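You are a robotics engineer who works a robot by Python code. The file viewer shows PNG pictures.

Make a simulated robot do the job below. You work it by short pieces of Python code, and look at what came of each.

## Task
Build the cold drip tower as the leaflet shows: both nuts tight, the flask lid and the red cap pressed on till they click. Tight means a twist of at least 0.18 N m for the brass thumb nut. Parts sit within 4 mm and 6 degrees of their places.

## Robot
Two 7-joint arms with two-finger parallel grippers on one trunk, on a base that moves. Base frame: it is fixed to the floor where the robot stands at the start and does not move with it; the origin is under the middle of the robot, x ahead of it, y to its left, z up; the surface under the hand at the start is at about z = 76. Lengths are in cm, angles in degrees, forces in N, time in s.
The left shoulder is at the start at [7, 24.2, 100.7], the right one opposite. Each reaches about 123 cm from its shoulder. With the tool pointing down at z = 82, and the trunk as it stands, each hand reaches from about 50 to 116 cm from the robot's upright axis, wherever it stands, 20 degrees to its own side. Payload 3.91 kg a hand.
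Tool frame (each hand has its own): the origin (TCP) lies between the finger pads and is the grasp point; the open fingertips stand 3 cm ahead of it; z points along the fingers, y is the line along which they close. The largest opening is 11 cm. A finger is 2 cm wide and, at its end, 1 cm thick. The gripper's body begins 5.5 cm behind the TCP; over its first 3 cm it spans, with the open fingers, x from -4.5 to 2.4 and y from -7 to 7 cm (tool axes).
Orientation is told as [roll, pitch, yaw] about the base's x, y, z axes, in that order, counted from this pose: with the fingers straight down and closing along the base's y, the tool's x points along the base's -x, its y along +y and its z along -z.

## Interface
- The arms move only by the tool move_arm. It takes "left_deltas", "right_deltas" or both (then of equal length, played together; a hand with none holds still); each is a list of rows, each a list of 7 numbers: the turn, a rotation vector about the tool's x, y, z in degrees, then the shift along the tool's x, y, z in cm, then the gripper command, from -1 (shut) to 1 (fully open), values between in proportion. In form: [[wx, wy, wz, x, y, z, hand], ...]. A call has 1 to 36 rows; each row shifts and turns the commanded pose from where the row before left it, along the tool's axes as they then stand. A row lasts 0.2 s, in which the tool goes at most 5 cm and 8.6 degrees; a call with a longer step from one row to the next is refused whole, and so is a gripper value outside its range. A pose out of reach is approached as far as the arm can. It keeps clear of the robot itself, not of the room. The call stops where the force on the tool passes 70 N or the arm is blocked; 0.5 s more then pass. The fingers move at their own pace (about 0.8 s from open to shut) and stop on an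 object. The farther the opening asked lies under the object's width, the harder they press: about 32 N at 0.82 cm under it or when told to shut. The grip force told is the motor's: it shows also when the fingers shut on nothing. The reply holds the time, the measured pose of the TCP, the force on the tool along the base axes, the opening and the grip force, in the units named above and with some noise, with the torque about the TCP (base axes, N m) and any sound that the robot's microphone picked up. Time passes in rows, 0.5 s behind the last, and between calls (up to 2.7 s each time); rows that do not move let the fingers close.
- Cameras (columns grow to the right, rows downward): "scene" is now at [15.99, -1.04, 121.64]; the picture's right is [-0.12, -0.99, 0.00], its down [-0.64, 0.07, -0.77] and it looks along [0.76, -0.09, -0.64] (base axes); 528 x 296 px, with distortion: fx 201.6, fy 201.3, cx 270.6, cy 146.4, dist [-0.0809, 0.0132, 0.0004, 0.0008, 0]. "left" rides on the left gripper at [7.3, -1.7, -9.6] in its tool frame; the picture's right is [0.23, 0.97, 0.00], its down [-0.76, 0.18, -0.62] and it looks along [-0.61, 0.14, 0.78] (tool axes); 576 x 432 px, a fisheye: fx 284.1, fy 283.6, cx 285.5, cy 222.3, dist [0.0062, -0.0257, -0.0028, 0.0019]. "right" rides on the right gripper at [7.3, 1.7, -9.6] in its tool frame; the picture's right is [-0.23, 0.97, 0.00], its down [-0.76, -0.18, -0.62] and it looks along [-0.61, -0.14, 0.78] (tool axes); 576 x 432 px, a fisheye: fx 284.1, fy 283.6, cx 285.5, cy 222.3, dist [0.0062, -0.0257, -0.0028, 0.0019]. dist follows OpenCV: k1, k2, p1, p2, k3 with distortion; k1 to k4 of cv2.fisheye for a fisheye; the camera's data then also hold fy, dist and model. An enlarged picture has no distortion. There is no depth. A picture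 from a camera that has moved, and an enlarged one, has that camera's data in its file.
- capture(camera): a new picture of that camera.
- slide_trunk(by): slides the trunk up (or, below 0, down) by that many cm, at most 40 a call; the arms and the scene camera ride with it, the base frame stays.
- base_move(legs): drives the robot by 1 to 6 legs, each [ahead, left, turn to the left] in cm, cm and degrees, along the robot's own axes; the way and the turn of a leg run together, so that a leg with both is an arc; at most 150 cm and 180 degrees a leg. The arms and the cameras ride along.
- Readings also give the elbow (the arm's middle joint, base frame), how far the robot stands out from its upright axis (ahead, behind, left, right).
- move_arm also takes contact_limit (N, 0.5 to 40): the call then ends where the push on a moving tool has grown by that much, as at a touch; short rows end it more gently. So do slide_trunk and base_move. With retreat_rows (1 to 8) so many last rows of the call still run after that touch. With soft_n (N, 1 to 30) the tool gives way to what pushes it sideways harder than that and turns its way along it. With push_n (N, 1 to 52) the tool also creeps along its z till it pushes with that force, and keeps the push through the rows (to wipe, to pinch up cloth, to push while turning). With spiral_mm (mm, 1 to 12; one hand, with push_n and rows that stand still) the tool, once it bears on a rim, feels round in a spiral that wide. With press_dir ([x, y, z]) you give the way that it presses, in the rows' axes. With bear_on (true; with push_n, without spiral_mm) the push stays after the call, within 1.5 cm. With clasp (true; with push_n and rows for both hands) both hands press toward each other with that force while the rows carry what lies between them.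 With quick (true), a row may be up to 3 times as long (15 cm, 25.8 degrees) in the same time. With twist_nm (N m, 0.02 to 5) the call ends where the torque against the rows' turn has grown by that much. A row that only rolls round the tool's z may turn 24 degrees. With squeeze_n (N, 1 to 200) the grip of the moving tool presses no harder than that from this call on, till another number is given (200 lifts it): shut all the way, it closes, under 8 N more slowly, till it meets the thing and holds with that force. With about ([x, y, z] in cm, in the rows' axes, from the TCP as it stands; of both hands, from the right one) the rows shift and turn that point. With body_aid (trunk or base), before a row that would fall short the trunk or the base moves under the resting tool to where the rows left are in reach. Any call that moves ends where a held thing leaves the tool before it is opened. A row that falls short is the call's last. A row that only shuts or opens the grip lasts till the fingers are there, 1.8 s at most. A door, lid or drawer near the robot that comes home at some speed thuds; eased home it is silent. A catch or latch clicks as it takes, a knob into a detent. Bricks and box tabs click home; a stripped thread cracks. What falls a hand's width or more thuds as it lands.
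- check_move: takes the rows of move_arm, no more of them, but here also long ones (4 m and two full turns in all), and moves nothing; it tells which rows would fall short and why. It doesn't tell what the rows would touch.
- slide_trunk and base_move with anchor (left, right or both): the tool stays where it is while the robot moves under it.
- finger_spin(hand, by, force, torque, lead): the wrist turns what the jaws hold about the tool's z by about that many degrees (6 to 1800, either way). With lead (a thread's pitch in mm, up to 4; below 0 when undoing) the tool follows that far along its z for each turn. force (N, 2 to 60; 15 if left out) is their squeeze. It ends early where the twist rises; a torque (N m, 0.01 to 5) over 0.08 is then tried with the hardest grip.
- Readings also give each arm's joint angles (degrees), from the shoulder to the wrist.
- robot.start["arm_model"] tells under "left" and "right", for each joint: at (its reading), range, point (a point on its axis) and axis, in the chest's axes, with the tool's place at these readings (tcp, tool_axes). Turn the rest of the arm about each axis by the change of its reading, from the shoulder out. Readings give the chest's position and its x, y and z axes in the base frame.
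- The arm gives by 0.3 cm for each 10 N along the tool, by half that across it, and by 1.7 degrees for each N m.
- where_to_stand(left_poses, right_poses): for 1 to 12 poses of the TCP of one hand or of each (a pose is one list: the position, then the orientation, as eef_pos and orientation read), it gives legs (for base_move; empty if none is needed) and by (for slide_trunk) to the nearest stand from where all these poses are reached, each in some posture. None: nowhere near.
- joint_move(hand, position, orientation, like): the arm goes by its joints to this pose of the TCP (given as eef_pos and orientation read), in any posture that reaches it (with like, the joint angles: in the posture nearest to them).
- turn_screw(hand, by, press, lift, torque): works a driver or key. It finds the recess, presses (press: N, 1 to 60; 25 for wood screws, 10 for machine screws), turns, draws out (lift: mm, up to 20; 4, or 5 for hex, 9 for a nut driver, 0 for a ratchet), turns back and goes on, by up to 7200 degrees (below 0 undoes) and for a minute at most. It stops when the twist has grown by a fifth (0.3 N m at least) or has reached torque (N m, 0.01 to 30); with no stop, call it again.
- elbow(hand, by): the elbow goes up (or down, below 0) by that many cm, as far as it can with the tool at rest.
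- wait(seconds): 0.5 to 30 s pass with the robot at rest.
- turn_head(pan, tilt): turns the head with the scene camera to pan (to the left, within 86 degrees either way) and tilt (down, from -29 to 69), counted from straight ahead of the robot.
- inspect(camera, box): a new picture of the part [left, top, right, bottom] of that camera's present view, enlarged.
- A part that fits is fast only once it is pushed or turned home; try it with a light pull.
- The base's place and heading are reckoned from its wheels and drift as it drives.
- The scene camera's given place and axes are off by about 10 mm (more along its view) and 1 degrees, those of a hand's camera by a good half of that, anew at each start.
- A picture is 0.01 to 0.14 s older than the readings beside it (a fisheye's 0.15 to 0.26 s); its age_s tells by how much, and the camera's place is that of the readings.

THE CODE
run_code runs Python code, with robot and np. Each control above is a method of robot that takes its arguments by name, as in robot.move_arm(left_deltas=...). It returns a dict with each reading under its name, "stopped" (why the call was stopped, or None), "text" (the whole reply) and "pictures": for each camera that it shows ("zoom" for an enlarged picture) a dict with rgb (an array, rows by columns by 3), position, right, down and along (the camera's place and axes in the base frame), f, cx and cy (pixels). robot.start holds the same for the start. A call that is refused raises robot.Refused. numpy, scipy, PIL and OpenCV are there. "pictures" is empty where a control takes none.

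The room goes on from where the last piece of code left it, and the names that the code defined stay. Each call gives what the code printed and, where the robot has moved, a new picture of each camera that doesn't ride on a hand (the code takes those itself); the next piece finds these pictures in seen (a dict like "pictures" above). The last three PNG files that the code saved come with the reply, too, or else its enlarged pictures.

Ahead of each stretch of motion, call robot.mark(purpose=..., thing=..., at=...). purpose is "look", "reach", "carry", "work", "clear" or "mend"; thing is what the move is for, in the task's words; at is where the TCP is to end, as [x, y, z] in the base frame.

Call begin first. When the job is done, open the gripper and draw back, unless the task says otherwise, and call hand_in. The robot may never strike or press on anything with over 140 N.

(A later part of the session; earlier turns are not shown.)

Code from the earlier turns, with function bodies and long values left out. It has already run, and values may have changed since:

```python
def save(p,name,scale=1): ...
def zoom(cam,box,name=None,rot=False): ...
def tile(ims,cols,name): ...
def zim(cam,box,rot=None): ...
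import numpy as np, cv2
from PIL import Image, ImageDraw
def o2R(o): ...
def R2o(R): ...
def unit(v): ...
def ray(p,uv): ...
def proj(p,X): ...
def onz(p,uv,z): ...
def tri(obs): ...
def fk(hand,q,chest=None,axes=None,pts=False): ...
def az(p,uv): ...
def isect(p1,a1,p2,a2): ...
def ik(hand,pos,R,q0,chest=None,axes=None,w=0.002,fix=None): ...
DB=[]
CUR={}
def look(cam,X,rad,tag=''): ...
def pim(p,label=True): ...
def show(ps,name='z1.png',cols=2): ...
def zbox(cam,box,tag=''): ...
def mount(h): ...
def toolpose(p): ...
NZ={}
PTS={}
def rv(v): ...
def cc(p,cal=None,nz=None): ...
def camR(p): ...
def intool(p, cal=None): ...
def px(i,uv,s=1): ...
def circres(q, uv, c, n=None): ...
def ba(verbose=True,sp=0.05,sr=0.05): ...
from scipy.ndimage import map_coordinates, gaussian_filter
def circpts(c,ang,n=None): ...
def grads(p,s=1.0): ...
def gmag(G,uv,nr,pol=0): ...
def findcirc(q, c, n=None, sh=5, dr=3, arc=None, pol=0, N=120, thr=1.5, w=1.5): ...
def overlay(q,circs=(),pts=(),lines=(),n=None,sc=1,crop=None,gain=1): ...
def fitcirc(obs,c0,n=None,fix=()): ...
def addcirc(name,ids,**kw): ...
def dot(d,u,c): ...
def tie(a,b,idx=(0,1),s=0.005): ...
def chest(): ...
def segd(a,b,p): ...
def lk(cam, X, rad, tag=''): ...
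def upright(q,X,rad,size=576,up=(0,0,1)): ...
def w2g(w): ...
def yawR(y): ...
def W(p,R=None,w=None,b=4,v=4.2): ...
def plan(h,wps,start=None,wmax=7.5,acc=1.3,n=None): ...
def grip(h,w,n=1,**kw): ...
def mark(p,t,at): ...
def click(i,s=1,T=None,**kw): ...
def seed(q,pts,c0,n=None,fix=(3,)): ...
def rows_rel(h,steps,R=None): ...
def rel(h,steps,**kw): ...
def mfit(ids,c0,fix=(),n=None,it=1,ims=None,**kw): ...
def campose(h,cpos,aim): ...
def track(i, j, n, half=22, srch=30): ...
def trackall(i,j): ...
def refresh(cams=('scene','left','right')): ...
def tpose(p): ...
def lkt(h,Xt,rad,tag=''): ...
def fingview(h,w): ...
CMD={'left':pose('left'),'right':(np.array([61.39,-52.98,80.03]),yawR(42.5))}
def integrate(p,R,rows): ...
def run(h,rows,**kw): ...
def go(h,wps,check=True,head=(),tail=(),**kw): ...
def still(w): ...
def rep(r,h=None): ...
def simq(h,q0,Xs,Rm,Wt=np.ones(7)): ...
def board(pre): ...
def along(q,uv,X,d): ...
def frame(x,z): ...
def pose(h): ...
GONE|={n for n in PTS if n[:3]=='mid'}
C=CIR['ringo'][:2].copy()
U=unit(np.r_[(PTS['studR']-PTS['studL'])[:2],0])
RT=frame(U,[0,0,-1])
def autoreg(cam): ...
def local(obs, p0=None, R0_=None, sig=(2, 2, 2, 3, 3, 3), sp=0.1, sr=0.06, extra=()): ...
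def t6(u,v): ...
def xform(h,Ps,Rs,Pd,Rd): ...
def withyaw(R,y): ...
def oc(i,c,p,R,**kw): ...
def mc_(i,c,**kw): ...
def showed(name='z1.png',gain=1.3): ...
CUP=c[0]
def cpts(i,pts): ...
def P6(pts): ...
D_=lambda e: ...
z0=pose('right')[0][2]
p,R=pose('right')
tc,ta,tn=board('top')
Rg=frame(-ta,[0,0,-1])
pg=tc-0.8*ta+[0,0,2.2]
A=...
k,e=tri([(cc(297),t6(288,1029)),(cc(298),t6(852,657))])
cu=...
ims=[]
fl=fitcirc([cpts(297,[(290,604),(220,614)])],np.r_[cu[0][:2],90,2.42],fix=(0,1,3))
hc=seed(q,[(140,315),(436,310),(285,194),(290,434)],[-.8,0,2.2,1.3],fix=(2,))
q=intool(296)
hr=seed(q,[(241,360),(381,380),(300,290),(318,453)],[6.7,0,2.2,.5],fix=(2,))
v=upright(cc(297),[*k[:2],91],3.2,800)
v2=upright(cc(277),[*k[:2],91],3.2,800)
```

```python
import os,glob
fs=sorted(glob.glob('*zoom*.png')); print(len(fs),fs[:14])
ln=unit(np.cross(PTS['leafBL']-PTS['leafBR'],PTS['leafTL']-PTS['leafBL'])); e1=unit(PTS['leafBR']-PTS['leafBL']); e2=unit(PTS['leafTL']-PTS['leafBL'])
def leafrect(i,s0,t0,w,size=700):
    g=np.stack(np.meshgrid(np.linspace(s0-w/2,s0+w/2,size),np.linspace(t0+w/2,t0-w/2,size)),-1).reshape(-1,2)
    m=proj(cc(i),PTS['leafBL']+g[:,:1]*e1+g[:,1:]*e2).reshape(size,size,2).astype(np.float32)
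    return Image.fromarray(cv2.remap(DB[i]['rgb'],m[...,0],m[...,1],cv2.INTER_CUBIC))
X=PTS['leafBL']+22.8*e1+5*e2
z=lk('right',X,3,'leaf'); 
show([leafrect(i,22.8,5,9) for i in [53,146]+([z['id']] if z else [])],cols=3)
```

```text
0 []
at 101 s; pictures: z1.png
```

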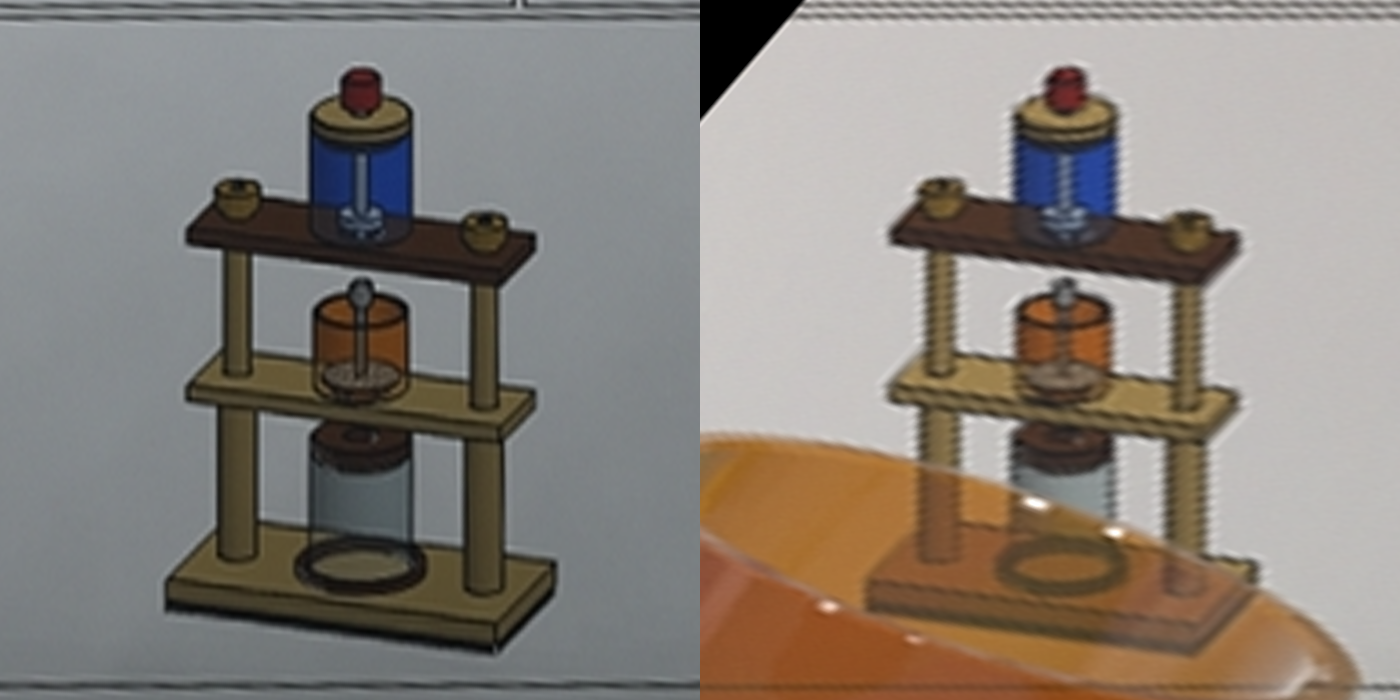

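```python
r=grip('right',0,squeeze_n=30)
GONE|={n for n in PTS if n[:3]=='top'}
p=CMD['right'][0]; T=np.r_[C,104.7]+0.96*U
mark('carry','dark top shelf',[T[0],T[1],101.7])
go('right',[W(p+[0,0,4],b=2,v=2.5),W([61.5,-11.5,107],yawR(72),b=(6,7)),W(T+[0,0,2.3],RT,b=(3,1.2)),W(T,v=1.2)],tail=[still(0)])
refresh()
A=[lkt('right',[6.5,0,2.2],1.4,'topR'),lkt('right',[-1,0,2.2],2.5,'topC'),lk('left',PTS['studL']+[0,0,.3],3,'studL'),lk('left',PTS['studR']+[0,0,.3],3,'studR'),lk('scene',PTS['studL']+[0,0,.3],3,'studL'),lk('scene',PTS['studR']+[0,0,.3],3,'studR')]
show([overlay(cc(a),gain=1.4) for a in A],cols=3)
```

```text
t 102.5 stopped: None
right pos [63.16, -15.48, 81.09] ori [-0.3, 0.3, 80.0] F [0.8, 0.5, 1.0] M [-0.05, 0.02, 0.03] w 5.75 gf 32.1 q [59.3, 72.1, -79.7, 114.1, 72.9, -76.4, -36.9] elb [24.34, -45.36, 113.2]
  * left_mean force: [0.14, -0.18, 0.01]
  * right_mean force: [-0.02, -0.02, 0.15]
t 106.9 stopped: None
right pos [58.15, 14.29, 104.58] ori [-0.2, 0.2, 62.3] F [-0.7, -0.2, -1.8] M [0.02, 0.02, -0.02] w 5.75 gf 31.6 q [76.1, 48.2, -72.8, 129.6, 86.5, -101.2, 17.0] elb [44.74, -33.07, 114.88]
18 rows; at [ 58.24  14.29 104.65] [-0.24  0.2  62.35] err [-0.05 -0.04 -0.05] [-0.29 -0.12 -0.13]
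at 107 s; pictures: scene, z1.png
```

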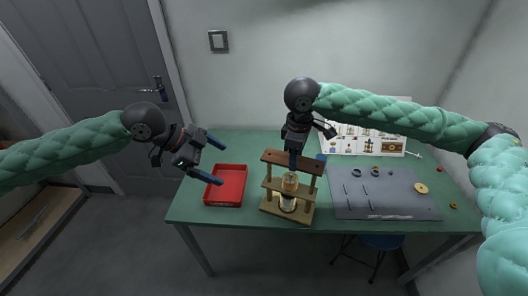

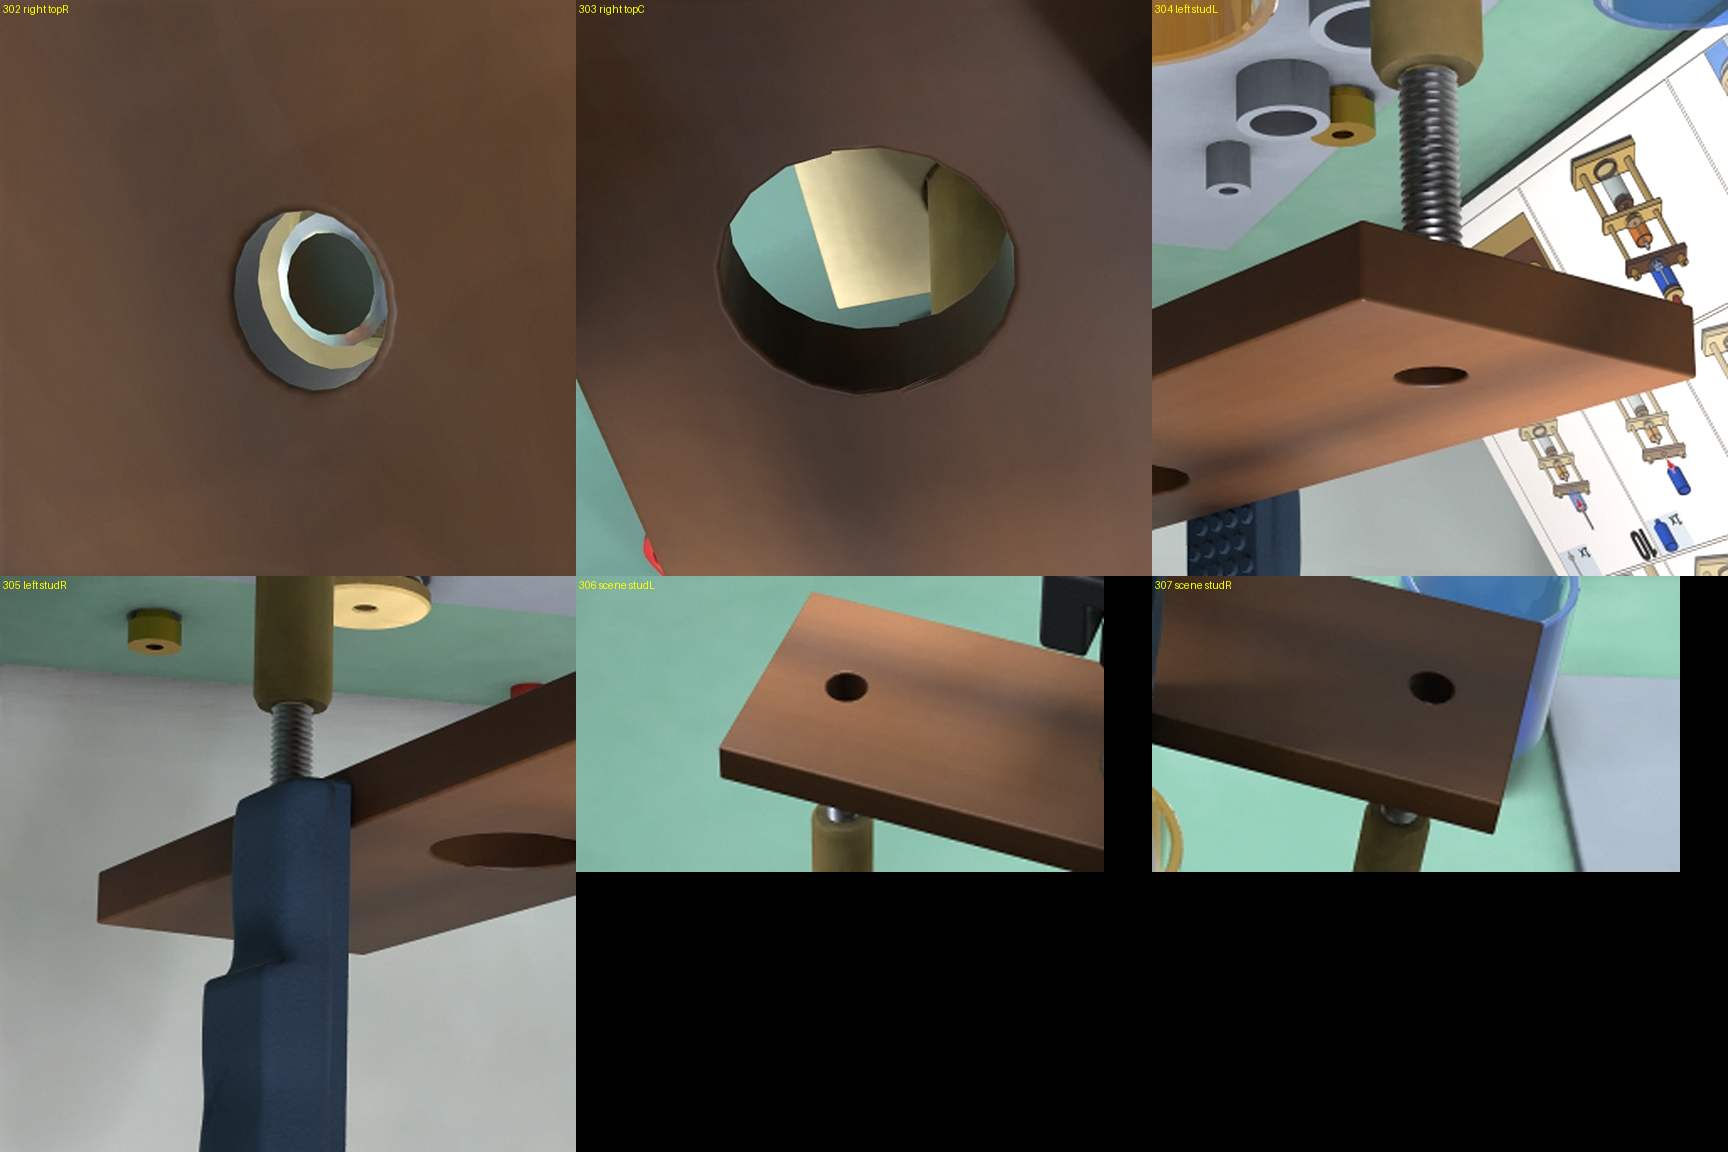

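```python
ob=[(302,'mp',PTS['studR'],(331,283)),(302,'op',[7.5,0,0],(310,300)),(303,'oc',[0,0,0,1.31],P6([(720,268),(1016,265),(870,147),(865,392)]))]
ob+=[(304,'mv',PTS['studL'],t6(1431,220)),(304,'mp',PTS['socket'],t6(1229,191)),(304,'mp',PTS['nut2'],t6(1342,134)),(305,'mp',PTS['nut1'],t6(154,647)),(305,'mv',PTS['studR'],t6(292,750))]
ob+=[(304,'op',[-7.5,0,0],t6(1431,376)),(304,'op',[-9.48,2.89,0],t6(1362,298)),(304,'op',[-9.48,-2.89,0],t6(1696,377)),(305,'op',[9.48,2.89,0],t6(97,922)),(305,'op',[9.48,-2.89,0],t6(363,954))]
ob+=[(306,'op',[-7.5,0,0],t6(846.5,686)),(306,'op',[-9.48,2.89,0],t6(720,746)),(306,'op',[-9.48,-2.89,0],t6(812,592)),(307,'op',[7.5,0,0],t6(1432,688)),(307,'op',[9.48,-2.89,0],t6(1544,623)),(306,'mv',PTS['studL'],t6(842.5,850)),(307,'mv',PTS['studR'],t6(1390,850))]
Ps,Rs=local(ob,np.r_[C,102.5],RT)
eL=Ps+Rs@[-7.5,0,0]-PTS['studL']; eR=Ps+Rs@[7.5,0,0]-PTS['studR']; print('L err',eL,'R err',eR)
assert max(abs(eL[:2]).max(),abs(eR[:2]).max())<0.12
d=-(eL+eR)[:2]/2; z0=pose('right')[0][2]
r=rel('right',[([d[0],d[1],-.25],1),([0,0,-.8],4),([0,0,-1.6],4),([0,0,-.9],6)],contact_limit=7)
print('down',z0-pose('right')[0][2])
refresh()
A=[lkt('right',[6.5,0,2.2],1.4,'topR'),lk('left',PTS['studL']-[0,0,2],3,'studL'),lk('left',PTS['studR']-[0,0,2],3,'studR'),lk('scene',PTS['studL']-[0,0,1],3,'studL'),lk('scene',PTS['studR']-[0,0,1],3,'studR')]
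show([overlay(cc(a),gain=1.4) for a in A],cols=3)
```

```text
res [(303, 'oc', 2.7), (307, 'op', 1.9), (307, 'op', 1.9), (306, 'mv', 3.2), (307, 'mv', 3.0)]
  ('left', 29) [ 0.    0.03 -0.05  0.08  0.04  0.02]
  ('right', 29) [ 0.07  0.    0.2  -0.    0.01 -0.  ]
  ('scene', 29) [-0.08  0.05  0.05 -0.01 -0.   -0.01]
  obj [ 58.65  15.17 102.4 ] rot [-0.26 -0.33 -0.08] sd [0.01 0.01 0.04 0.1  0.16 0.06]
L err [-0.06 -0.01  1.39] R err [-0.08 -0.    1.41]
t 110.5 stopped: stopped in row 15 (right hand): the force on the tool changed by as much as was asked; the commanded pose now lies on the row's line, as far along as the tool got
right pos [58.36, 14.25, 101.46] ori [-0.3, 0.2, 62.5] F [0.8, -0.5, 1.0] M [-0.06, -0.01, -0.03] w 5.75 gf 31.5 q [73.7, 48.3, -74.2, 129.3, 83.2, -99.7, 16.3] elb [44.29, -33.25, 113.24]
at [ 58.39  14.25 101.49] [-0.26  0.2  62.5 ]
down 3.155880721856846
at 111 s; pictures: scene, z1.png
```

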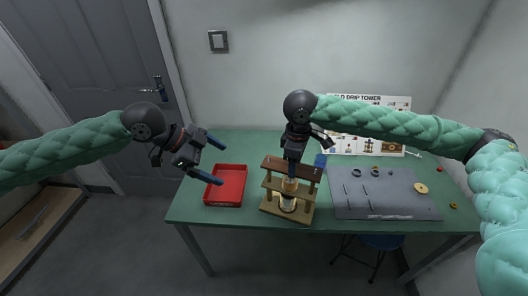

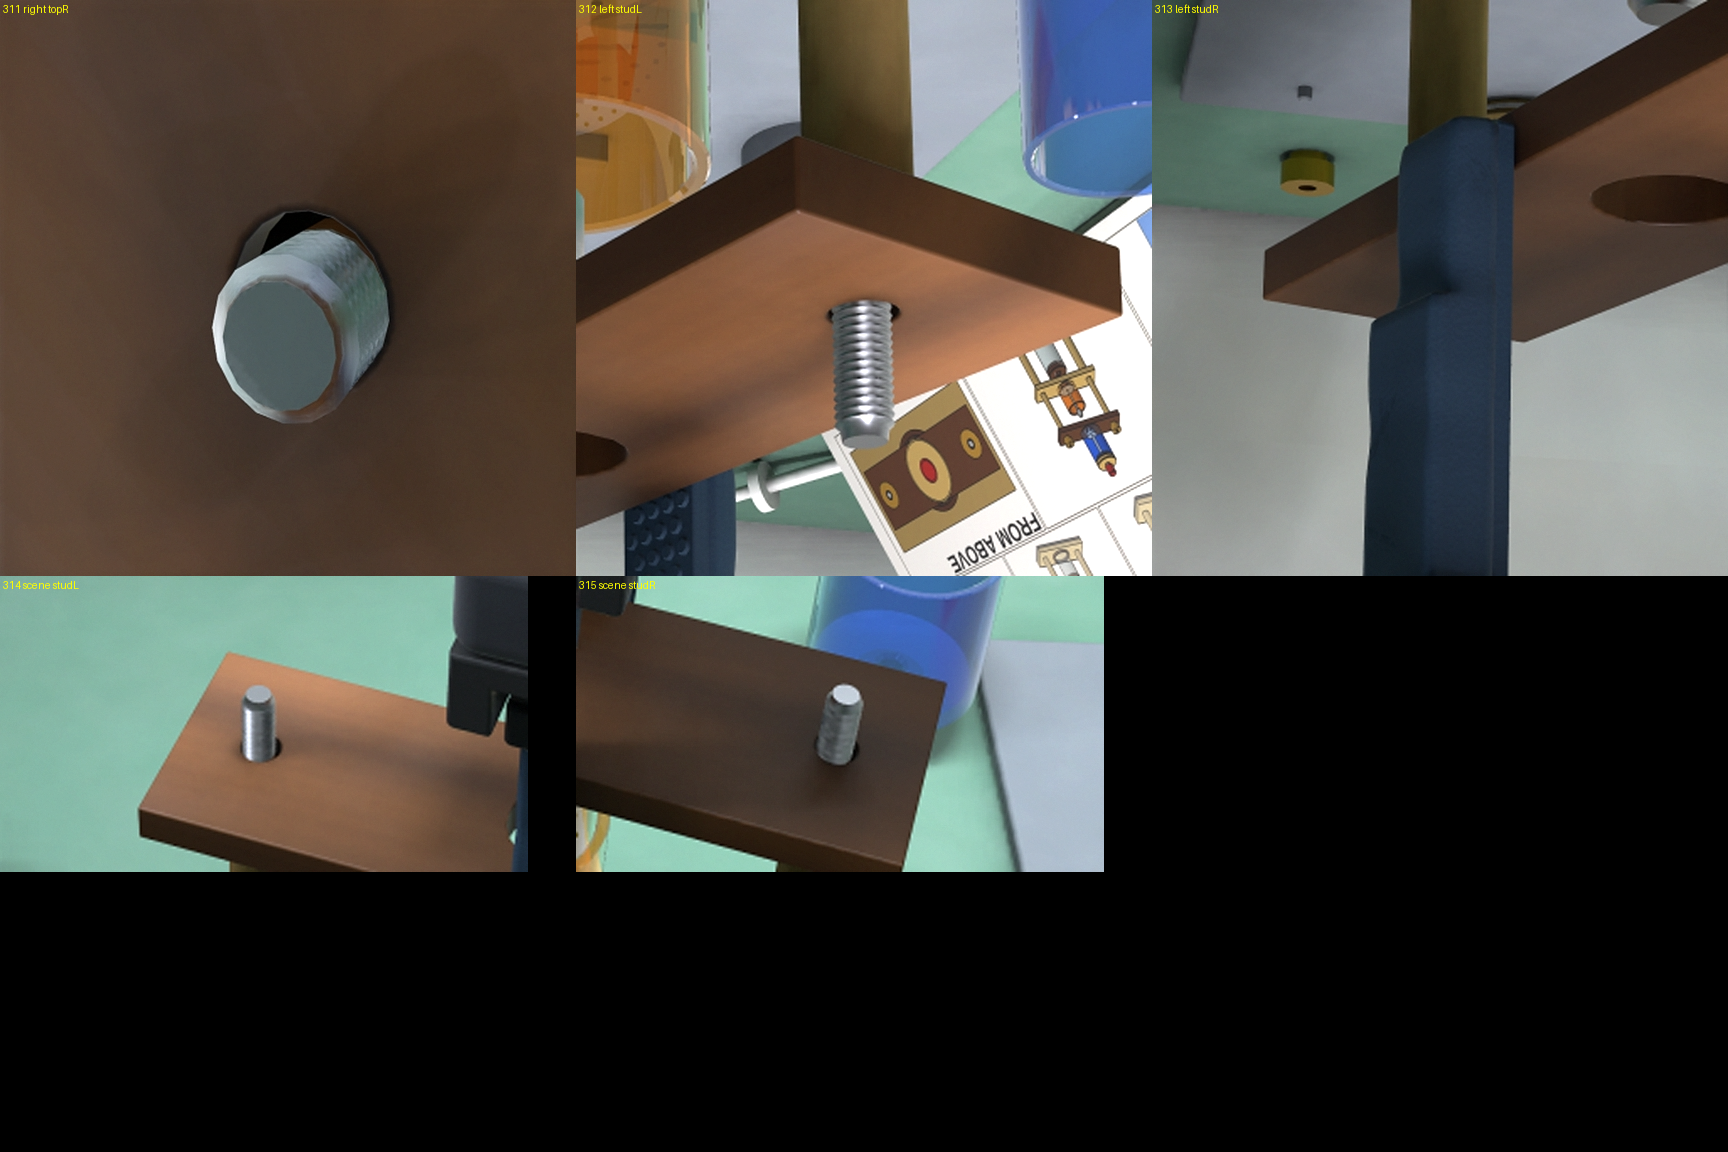

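```python
q=cc(146); zs=np.linspace(98.5,100.6,840); d=unit(np.r_[(q['position']-PTS['studL'])[:2],0]); s=np.cross([0,0,1],d)
for off in (0.38*d,0.37*s):
    uv=proj(q,np.c_[np.tile(PTS['studL'][:2],(840,1)),zs]+off); v=map_coordinates(q['rgb'].mean(2),[uv[:,1],uv[:,0]],order=1); v-=gaussian_filter(v,60)
    ps=np.linspace(.08,.25,400); print('pitch',ps[np.argmax([abs((v*np.exp(2j*np.pi*zs/p_)).sum()) for p_ in ps])])
def nutpoly(q,pts,z):
    X=onz(q,np.array(pts,float),z); c=X.mean(0); a=np.arctan2(*(X-c)[:,[1,0]].T); r=np.linalg.norm(X-c,axis=1)
    ph=np.degrees(np.angle(np.exp(12j*a).sum()))/12; print('c',c,'r',r.mean().round(3),r.std().round(3),'vertex at',ph); return c,ph
n1,ph1=nutpoly(cc(95),P6([(1425,4),(1494,5),(1543,56),(1560,140),(1541,233),(1493,310),(1430,352),(1366,350),(1319,307),(1297,230),(1311,136),(1357,52)]),PTS['nut1'][2])
print(PTS['nut1'],PTS['nut2'], 'hole r',np.linalg.norm(onz(cc(95),P6([(1384,198),(1471,172),(1437,125),(1418,244)]),n1[2])-n1,axis=1))
mr,e=tri([(cc(78),t6(826,909)),(cc(185),t6(812,1426)),(cc(304),t6(1283,123))]); print('midring',mr,e,np.degrees(np.arctan2(*(mr-PTS['nut2'])[[1,0]])),np.linalg.norm((mr-PTS['nut2'])[:2]))
def topview(q,X,rad,size=500):
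    g=np.stack(np.meshgrid(np.linspace(-rad,rad,size),np.linspace(rad,-rad,size)),-1).reshape(-1,2)
    m=proj(q,np.c_[g+X[:2],np.full(len(g),X[2])]).reshape(size,size,2).astype(np.float32)
    return Image.fromarray(cv2.remap(q['rgb'],m[...,0],m[...,1],cv2.INTER_CUBIC))
im=topview(cc(78),PTS['nut2'],2); a=np.array(im).astype(int); m=(a[...,0]-a[...,2]>40)
ang=np.linspace(0,2*np.pi,360,endpoint=False); rr=np.arange(100,200,.5)
rad=np.array([rr[map_coordinates(m*1.,[249.5-rr*np.sin(t),249.5+rr*np.cos(t)],order=1)>.5].max() for t in ang]); ph2=np.degrees(np.angle((rad*np.exp(12j*ang)).sum()))/12; print('nut2 vertex',ph2)
v=upright(cc(304),PTS['nut2'],2.5,500)
show([im,overlay(v,[np.r_[PTS['nut2'],1.3],np.r_[PTS['nut2']-[0,0,.95],1.3],np.r_[PTS['nut2']-[0,0,1.4],1.05]],gain=1.5)])
```

```text
pitch 0.12473684210526315
pitch 0.12473684210526315
c [ 49.47 -52.11  77.66] r 1.306 0.003 vertex at 13.750364946331016
[ 49.47 -52.11  77.66] [ 73.07 -28.99  78.46] hole r [0.43 0.43 0.43 0.43]
midring [ 70.4  -27.57  78.69] [0.026, 0.033, 0.013] 151.95963393871003 3.0227812365211997
nut2 vertex 3.8758859470018354
at 111 s; pictures: z1.png
```

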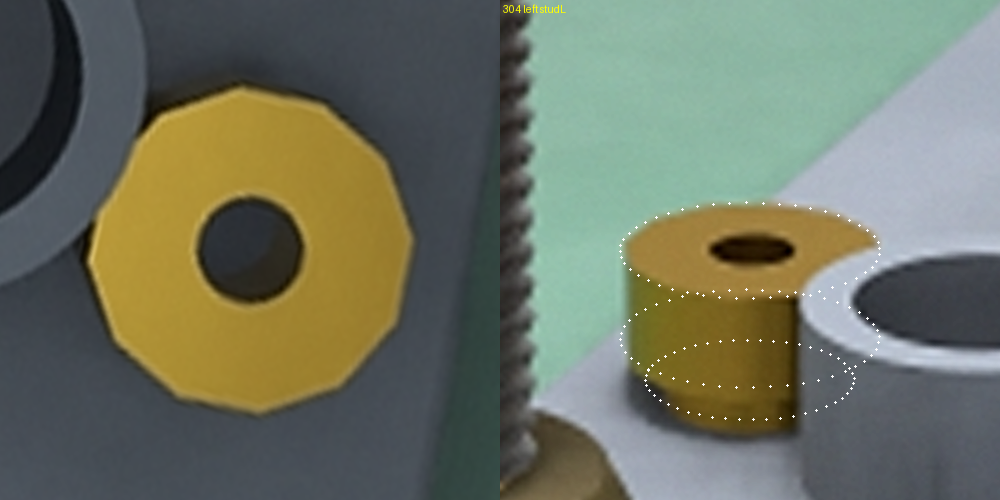

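```python
p,R=pose('right')
mark('clear','dark top shelf',[p[0],p[1],107])
r=grip('right',7.4)
tgt=n1+[0,0,2.0]
mark('reach','brass thumb nut',tgt)
go('right',[W([p[0],p[1],108],b=(3,4),v=3.6),W([56,-2,105.5],yawR(55),6,b=(5,9)),W(tgt+[0,.5,9],yawR(28.75),4.8,b=(7,4)),W(tgt,v=2.2)])
refresh()
A=[lk('right',n1,2,'nut'),lk('scene',n1,3,'nut'),lk('left',PTS['studL']-[0,0,1],3,'studL'),lk('left',PTS['studR']-[0,0,1],3,'studR'),lk('scene',PTS['studL']-[0,0,1],3,'studL'),lk('scene',PTS['studR']-[0,0,1],3,'studR')]
ims=[]; cn=mfit([intool(A[0])],[0,0,2.0,1.285],fix=(3,),sh=25,dr=3,ims=ims,w=3); ch_=mfit([intool(A[0])],np.r_[cn[:3],.43],fix=(2,),sh=6,dr=2,ims=ims)
show(ims[:1]+A[1:],cols=3)
```

```text
t 111.3 stopped: None
right pos [58.48, 14.32, 101.31] ori [-0.3, 0.3, 62.5] F [-0.4, -0.7, 0.3] M [-0.01, 0.0, 0.02] w 7.45 gf 0.1 q [73.7, 48.3, -74.2, 129.4, 83.2, -99.7, 16.4] elb [44.29, -33.25, 113.24]
  * left_mean force: [-0.34, 0.11, -0.13]
  * right_mean force: [0.6, 0.08, 0.5]
t 117.5 stopped: None
right pos [49.51, -52.03, 79.49] ori [0.2, -0.3, 28.6] F [0.1, -0.3, -0.5] M [0.02, 0.02, 0.01] w 4.93 gf 0.1 q [52.9, 95.7, -83.4, 97.2, 89.9, -59.0, -27.1] elb [5.63, -49.48, 124.63]
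25 rows; at [ 49.52 -52.05  79.54] [ 0.19 -0.28 28.65] err [ 0.05  0.06 -0.12] [ 0.3  -0.15 -0.1 ]
  fit [-0.08 -0.12  2.03  1.28] [0.96] [110]
  fit [-0.08 -0.12  2.03  0.44] [0.18] [120]
at 117 s; pictures: scene, z1.png
```

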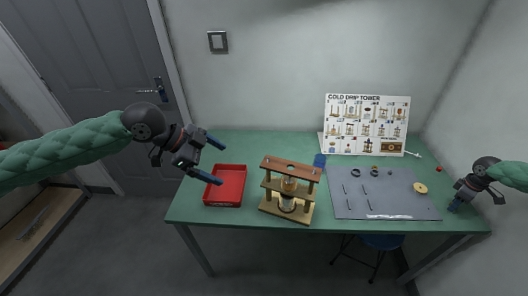

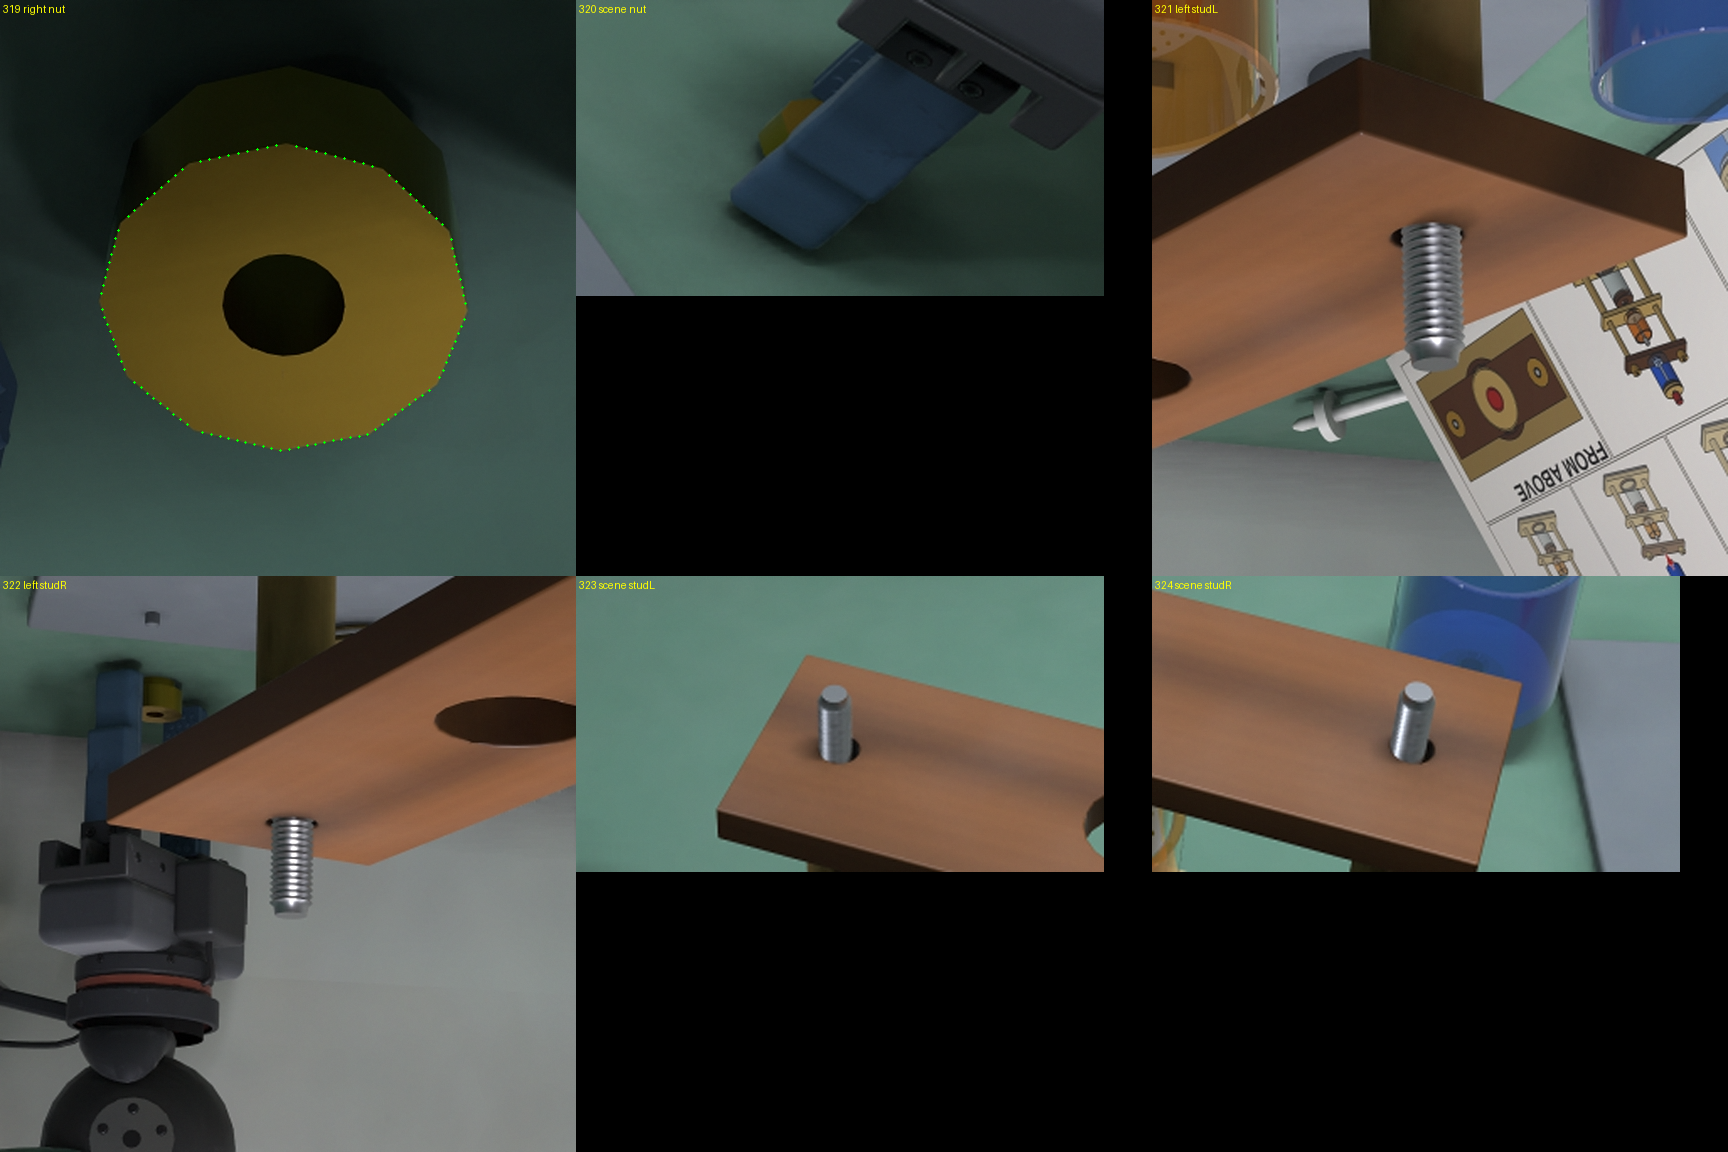

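```python
r=run('right',[[0,0,0,-.08,-.12,0.02,w2g(4)],still(0)],squeeze_n=25)
GONE.add('nut1')
p=CMD['right'][0]; S_=PTS['studL']; T=S_+[0,0,3.6+0.7]
mark('carry','brass thumb nut',T-[0,0,.9])
wps=[W(p+[.3,1,8],b=(5,4)),W([55,-33,100],yawR(70),b=(8,10)),W(T+[0,-1.5,3.2],yawR(165),b=(5,2)),W(T,v=1.5)]
rows,Xs,Rm=plan('right',wps,start=CMD['right']); print(len(rows),Xs[-14:]); print(robot.check_move(right_deltas=rows)['text'])
```

```text
t 118.6 stopped: None
right pos [49.53, -51.98, 79.52] ori [0.2, 0.0, 28.7] F [-0.1, 0.8, 0.3] M [0.03, 0.02, -0.01] w 2.48 gf 22.8 q [52.9, 95.5, -83.3, 97.0, 89.8, -59.4, -27.1] elb [5.96, -49.23, 124.33]
26 [[ 57.33 -15.72 102.75]
 [ 57.88 -11.67 103.4 ]
 [ 58.42  -7.62 104.04]
 [ 58.97  -3.56 104.69]
 [ 59.52   0.49 105.34]
 [ 60.06   4.55 105.98]
 [ 60.61   8.6  106.63]
 [ 61.15  12.64 107.27]
 [ 61.62  16.1  107.81]
 [ 61.91  18.32 107.95]
 [ 62.05  19.56 107.8 ]
 [ 62.18  20.86 107.15]
 [ 62.19  21.54 105.92]
 [ 62.19  21.84 105.3 ]]
every row is in reach
at 119 s; pictures: scene
```

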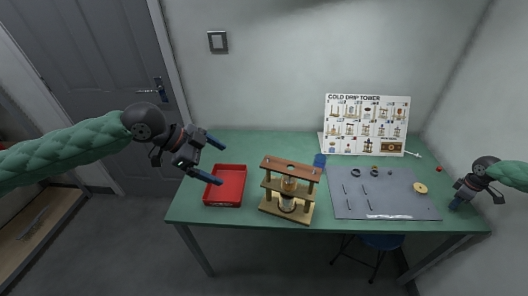

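```python
go('right',wps,tail=[still(0)])
refresh()
A=[lkt('right',[0,0,3.2],2.6,'nut'),lk('left',S_+[0,0,.3],3,'studL'),lk('scene',S_+[0,0,.3],3,'studL'),CUR['right']]
show(A,cols=3)
```

```text
t 124.9 stopped: None
right pos [62.2, 21.99, 105.35] ori [0.0, -0.2, 164.7] F [-0.4, -0.6, -0.3] M [-0.05, 0.01, 0.0] w 2.43 gf 23.0 q [80.5, 38.9, -76.8, 122.4, 87.2, -99.9, -82.6] elb [50.95, -26.87, 116.29]
27 rows; at [ 62.15  21.97 105.37] [  0.05  -0.18 164.8 ] err [-0.04  0.13  0.08] [ 0.    0.19 -0.2 ]
at 125 s; pictures: scene, z1.png
```

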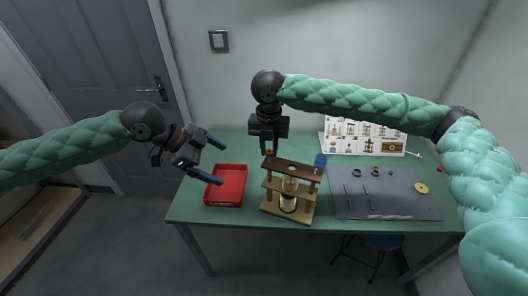

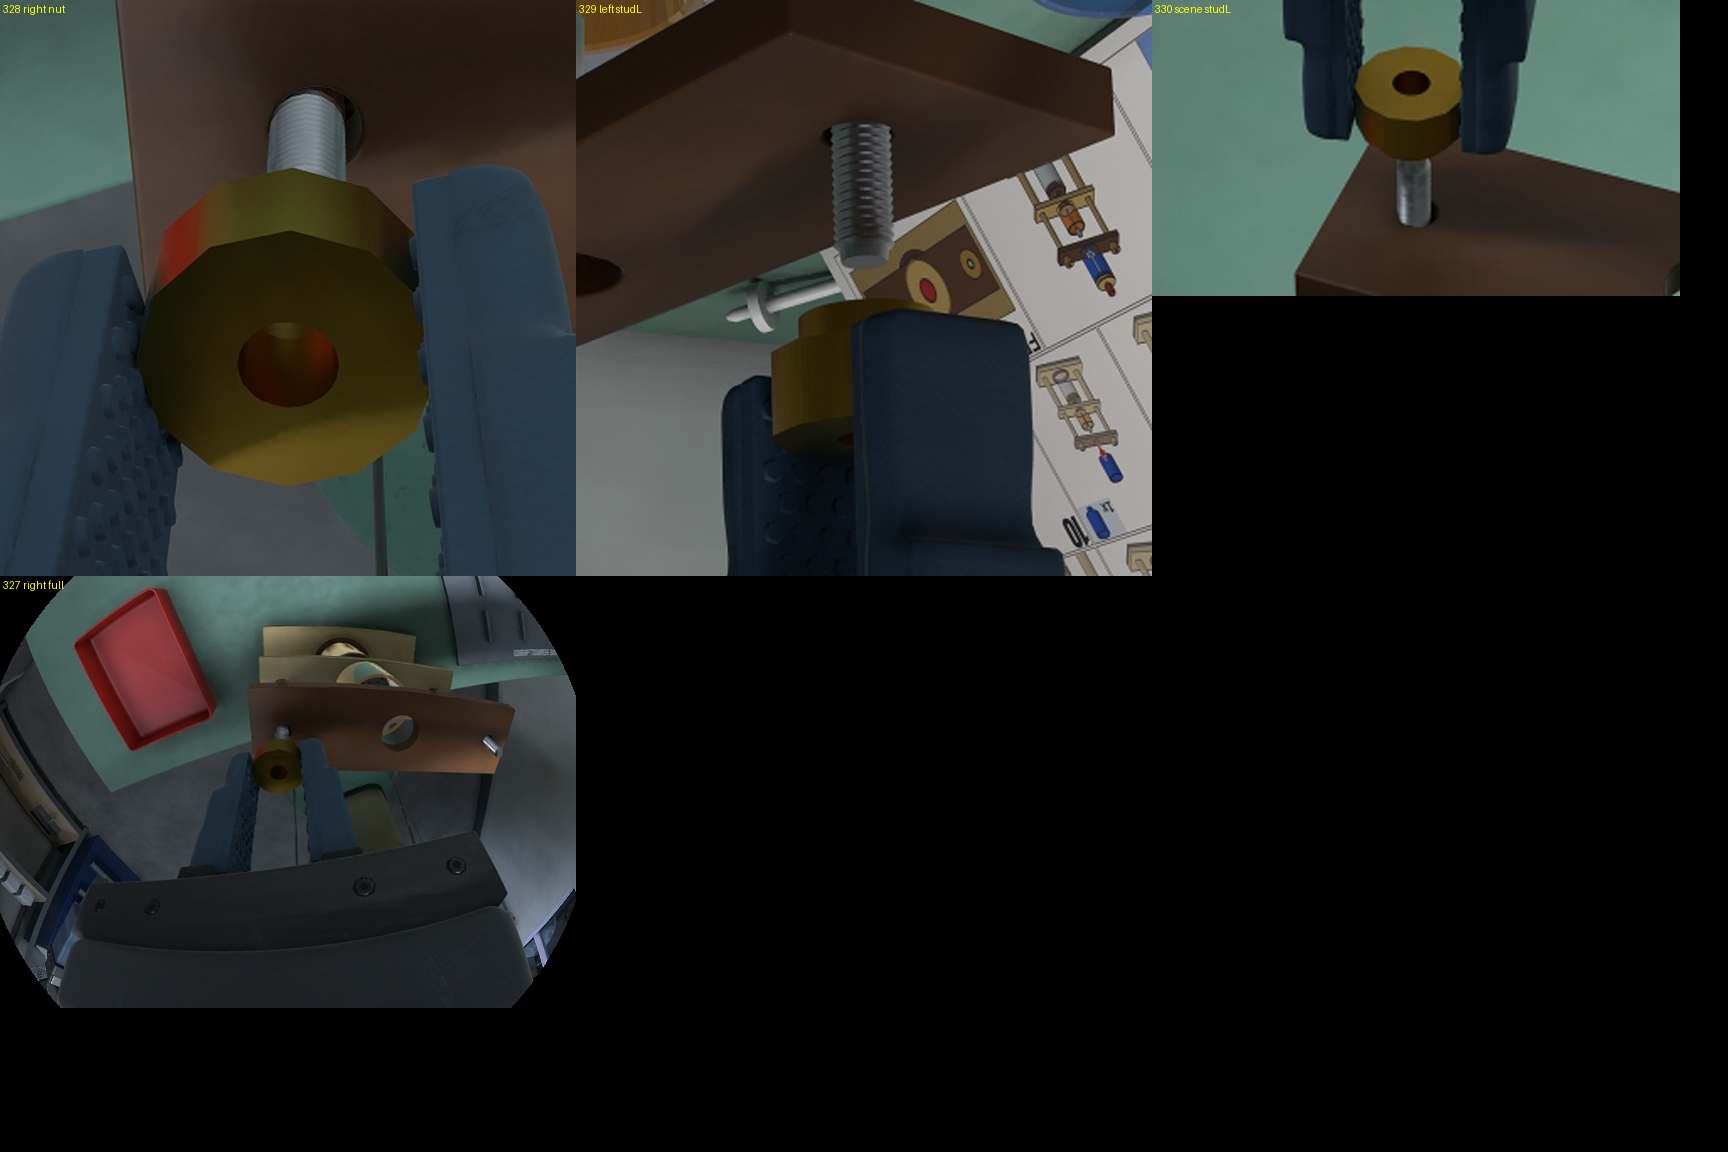

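```python
z=lk('right',PTS['studR'],1.5,'studR'); show([overlay(cc(z),pts=[proj(cc(z),PTS['studR'])])],'z2.png')
ob=[(328,'mv',S_,(307,150)),(328,'op',[0,0,0],(288.5,365.5)),(328,'oc',[0,0,0,1.306],P6([(290,231),(287,486),(137,362),(212,246),(367,250)])),
(329,'mp',S_,t6(866,259)),(329,'mp',PTS['rodtip'],t6(727,316)),(329,'oc',[0,0,0,.43],P6([(836,440)])),(329,'oc',[0,0,0,1.285],P6([(772,441)])),
(330,'mv',S_,t6(1414,190)),(330,'op',[0,0,0],t6(1411,82))]
Ps,Rs=local(ob,S_+[0,0,2.3],sig=(1,1,1,.2,.2,.01)); e=Ps-S_; print(e)
assert abs(e[:2]).max()<0.2
z0=pose('right')[0][2]
r=rel('right',[([-e[0],-e[1],-.35],2),([0,0,-2.4],16)],contact_limit=4)
print('down',z0-pose('right')[0][2])
refresh()
A=[lkt('right',[0,0,3.2],2.6,'nut'),lk('left',S_+[0,0,.3],3,'studL'),lk('scene',S_+[0,0,.3],3,'studL')]
show(A,cols=3)
```

```text
res [(330, 'op', 1.9)]
  ('left', 32) [-0.05  0.11  0.02 -0.1  -0.   -0.  ]
  ('right', 32) [-0.06  0.06  0.   -0.   -0.02 -0.01]
  ('scene', 32) [ 0.02 -0.05  0.    0.02  0.01 -0.01]
  obj [ 62.14  21.99 103.51] rot [-0.02  0.03  0.  ] sd [0.02 0.02 0.08 0.2  0.19 0.01]
[-0.05  0.16  2.51]
t 127.2 stopped: stopped in row 9 (right hand): the force on the tool changed by as much as was asked; the commanded pose now lies on the row's line, as far along as the tool got
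right pos [62.23, 21.81, 104.25] ori [-0.1, -0.1, 164.8] F [0.5, 2.9, -0.5] M [0.11, -0.05, 0.05] w 2.43 gf 22.3 q [79.7, 39.2, -77.1, 122.3, 86.2, -99.2, -83.0] elb [50.55, -26.29, 115.9]
at [ 62.28  21.83 104.28] [ -0.13  -0.17 164.79]
down 1.0903694758924019
at 127 s; pictures: scene, z2.png, z1.png
```

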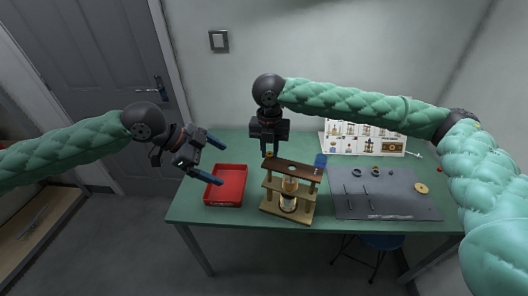

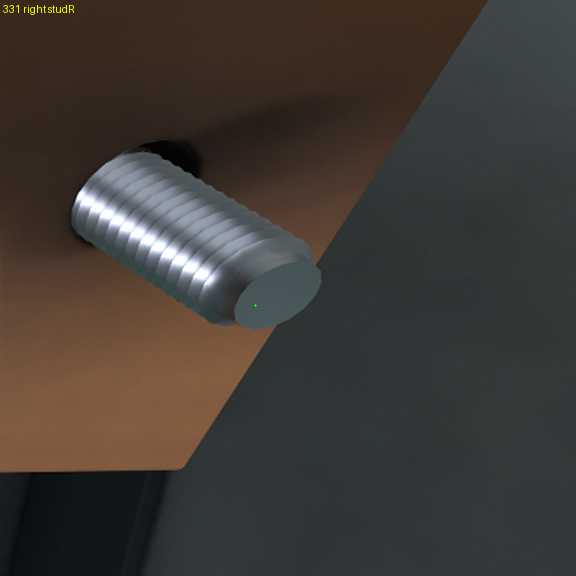

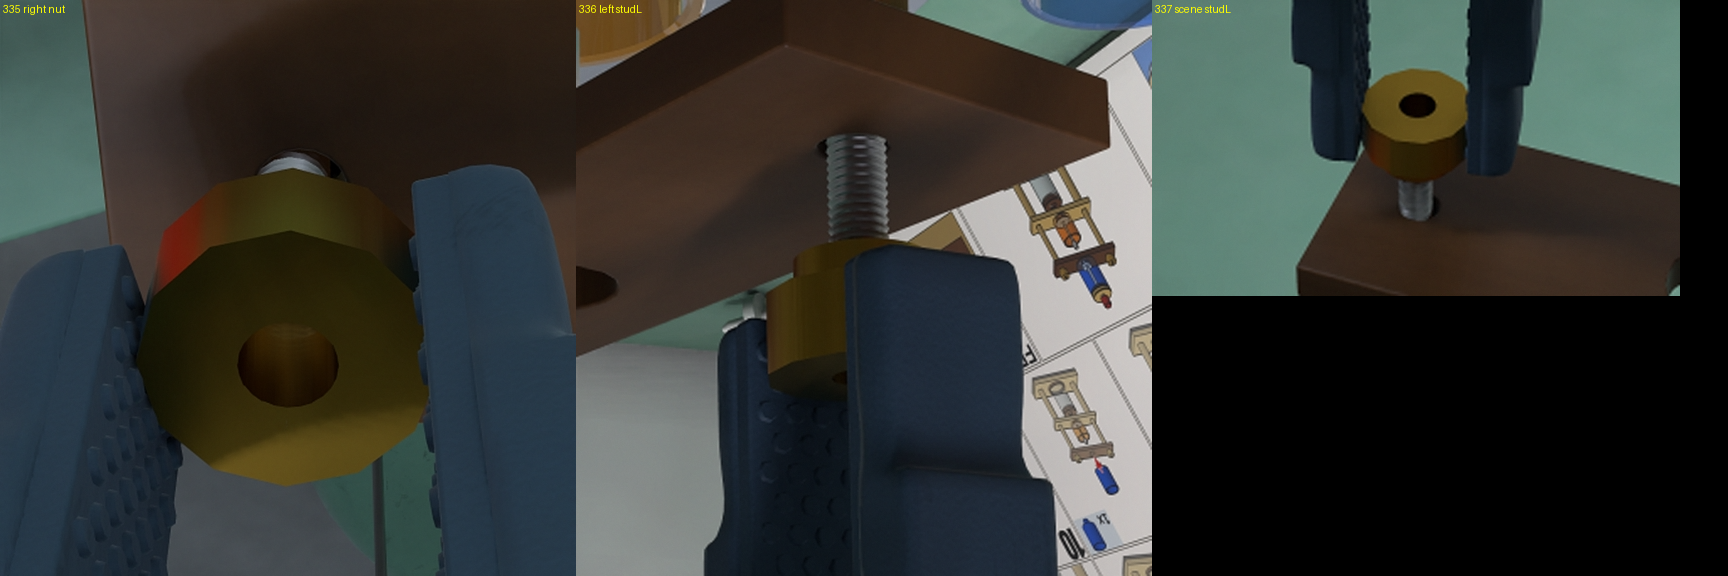

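```python
mark('work','brass thumb nut',pose('right')[0]-[0,0,1.5])
R=pose('right')[1]; d=R.T@[0,.04,0]
rows=[[0,0,8,*map(float,d),-1]]+[[0,0,20,0,0,0,-1]]*10
r=run('right',rows,push_n=4,twist_nm=0.2); print(pose('right')[0])
refresh()
A=[lkt('right',[0,0,3.2],2.6,'nut'),lk('left',S_+[0,0,.3],3,'studL'),lk('scene',S_+[0,0,.3],3,'studL')]
show(A,cols=3)
```

```text
t 130.4 stopped: None
right pos [62.35, 21.81, 103.36] ori [0.0, 0.3, -43.1] F [0.7, 3.3, -0.6] M [0.11, -0.01, 0.0] w 2.43 gf 22.8 q [70.9, 37.3, -68.4, 122.3, 81.8, -105.8, 124.0] elb [49.69, -25.12, 109.53]
[ 62.32  21.79 103.28]
at 130 s; pictures: scene, z1.png
```

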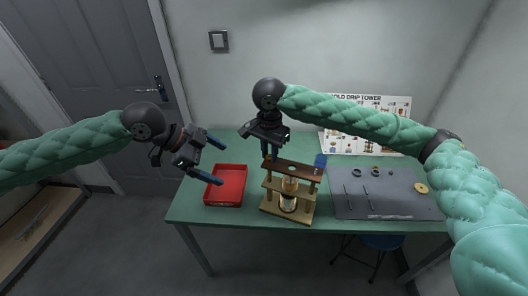

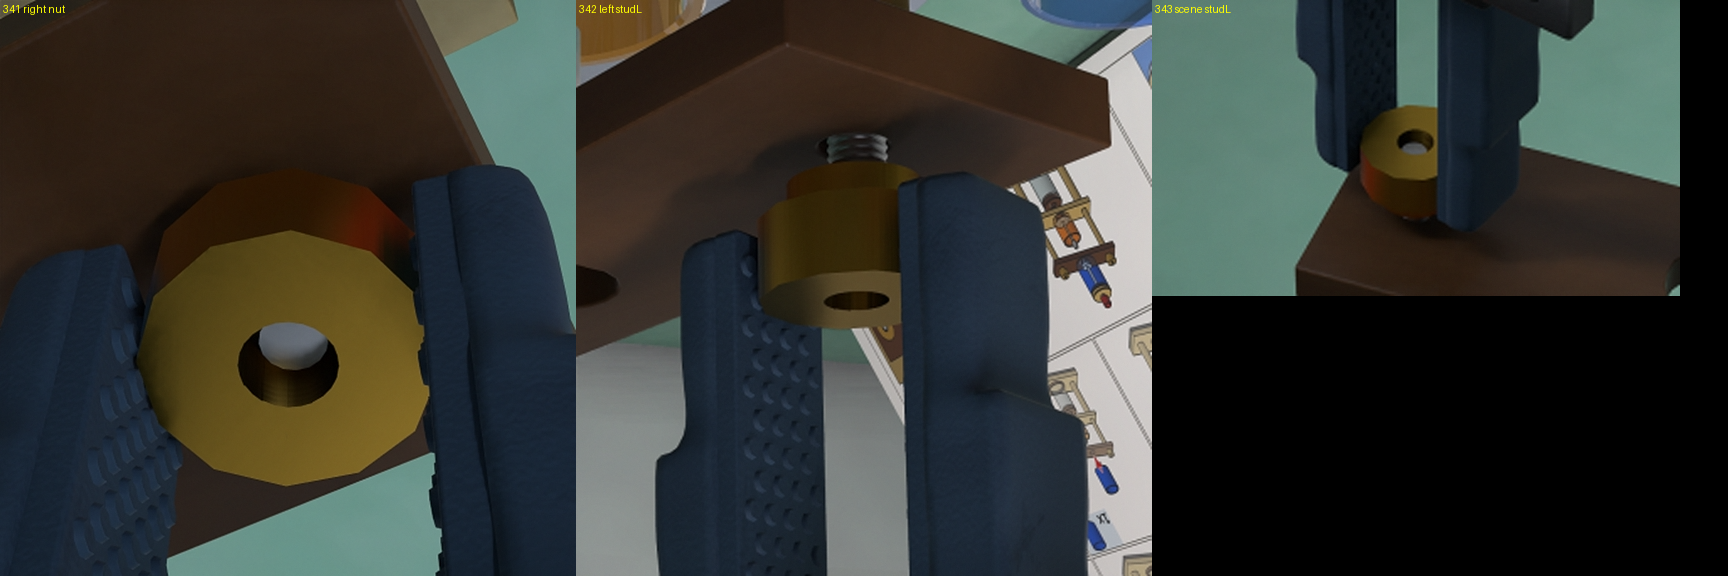

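```python
R=pose('right')[1]; d=R.T@[0.01,.08,0]
rows=[[0,0,0,*map(float,d),-1]]+[still(0)]*5
r=run('right',rows,push_n=4); print(pose('right')[0])
refresh()
A=[lkt('right',[0,0,3.2],2.6,'nut'),lk('left',S_+[0,0,.3],3,'studL'),lk('scene',S_+[0,0,.3],3,'studL')]
show(A,cols=3)
```

```text
t 131.8 stopped: None
right pos [62.28, 21.79, 103.07] ori [0.0, 0.0, -43.3] F [3.9, 0.3, 3.8] M [0.01, -0.01, 0.01] w 2.43 gf 22.4 q [70.9, 37.3, -68.5, 122.3, 81.5, -105.8, 124.0] elb [50.07, -25.05, 109.29]
  * left_mean force: [-0.16, 0.13, 0.12]
  * right_mean force: [2.16, 0.72, 3.25]
[ 62.26  21.8  103.1 ]
at 132 s; pictures: scene, z1.png
```

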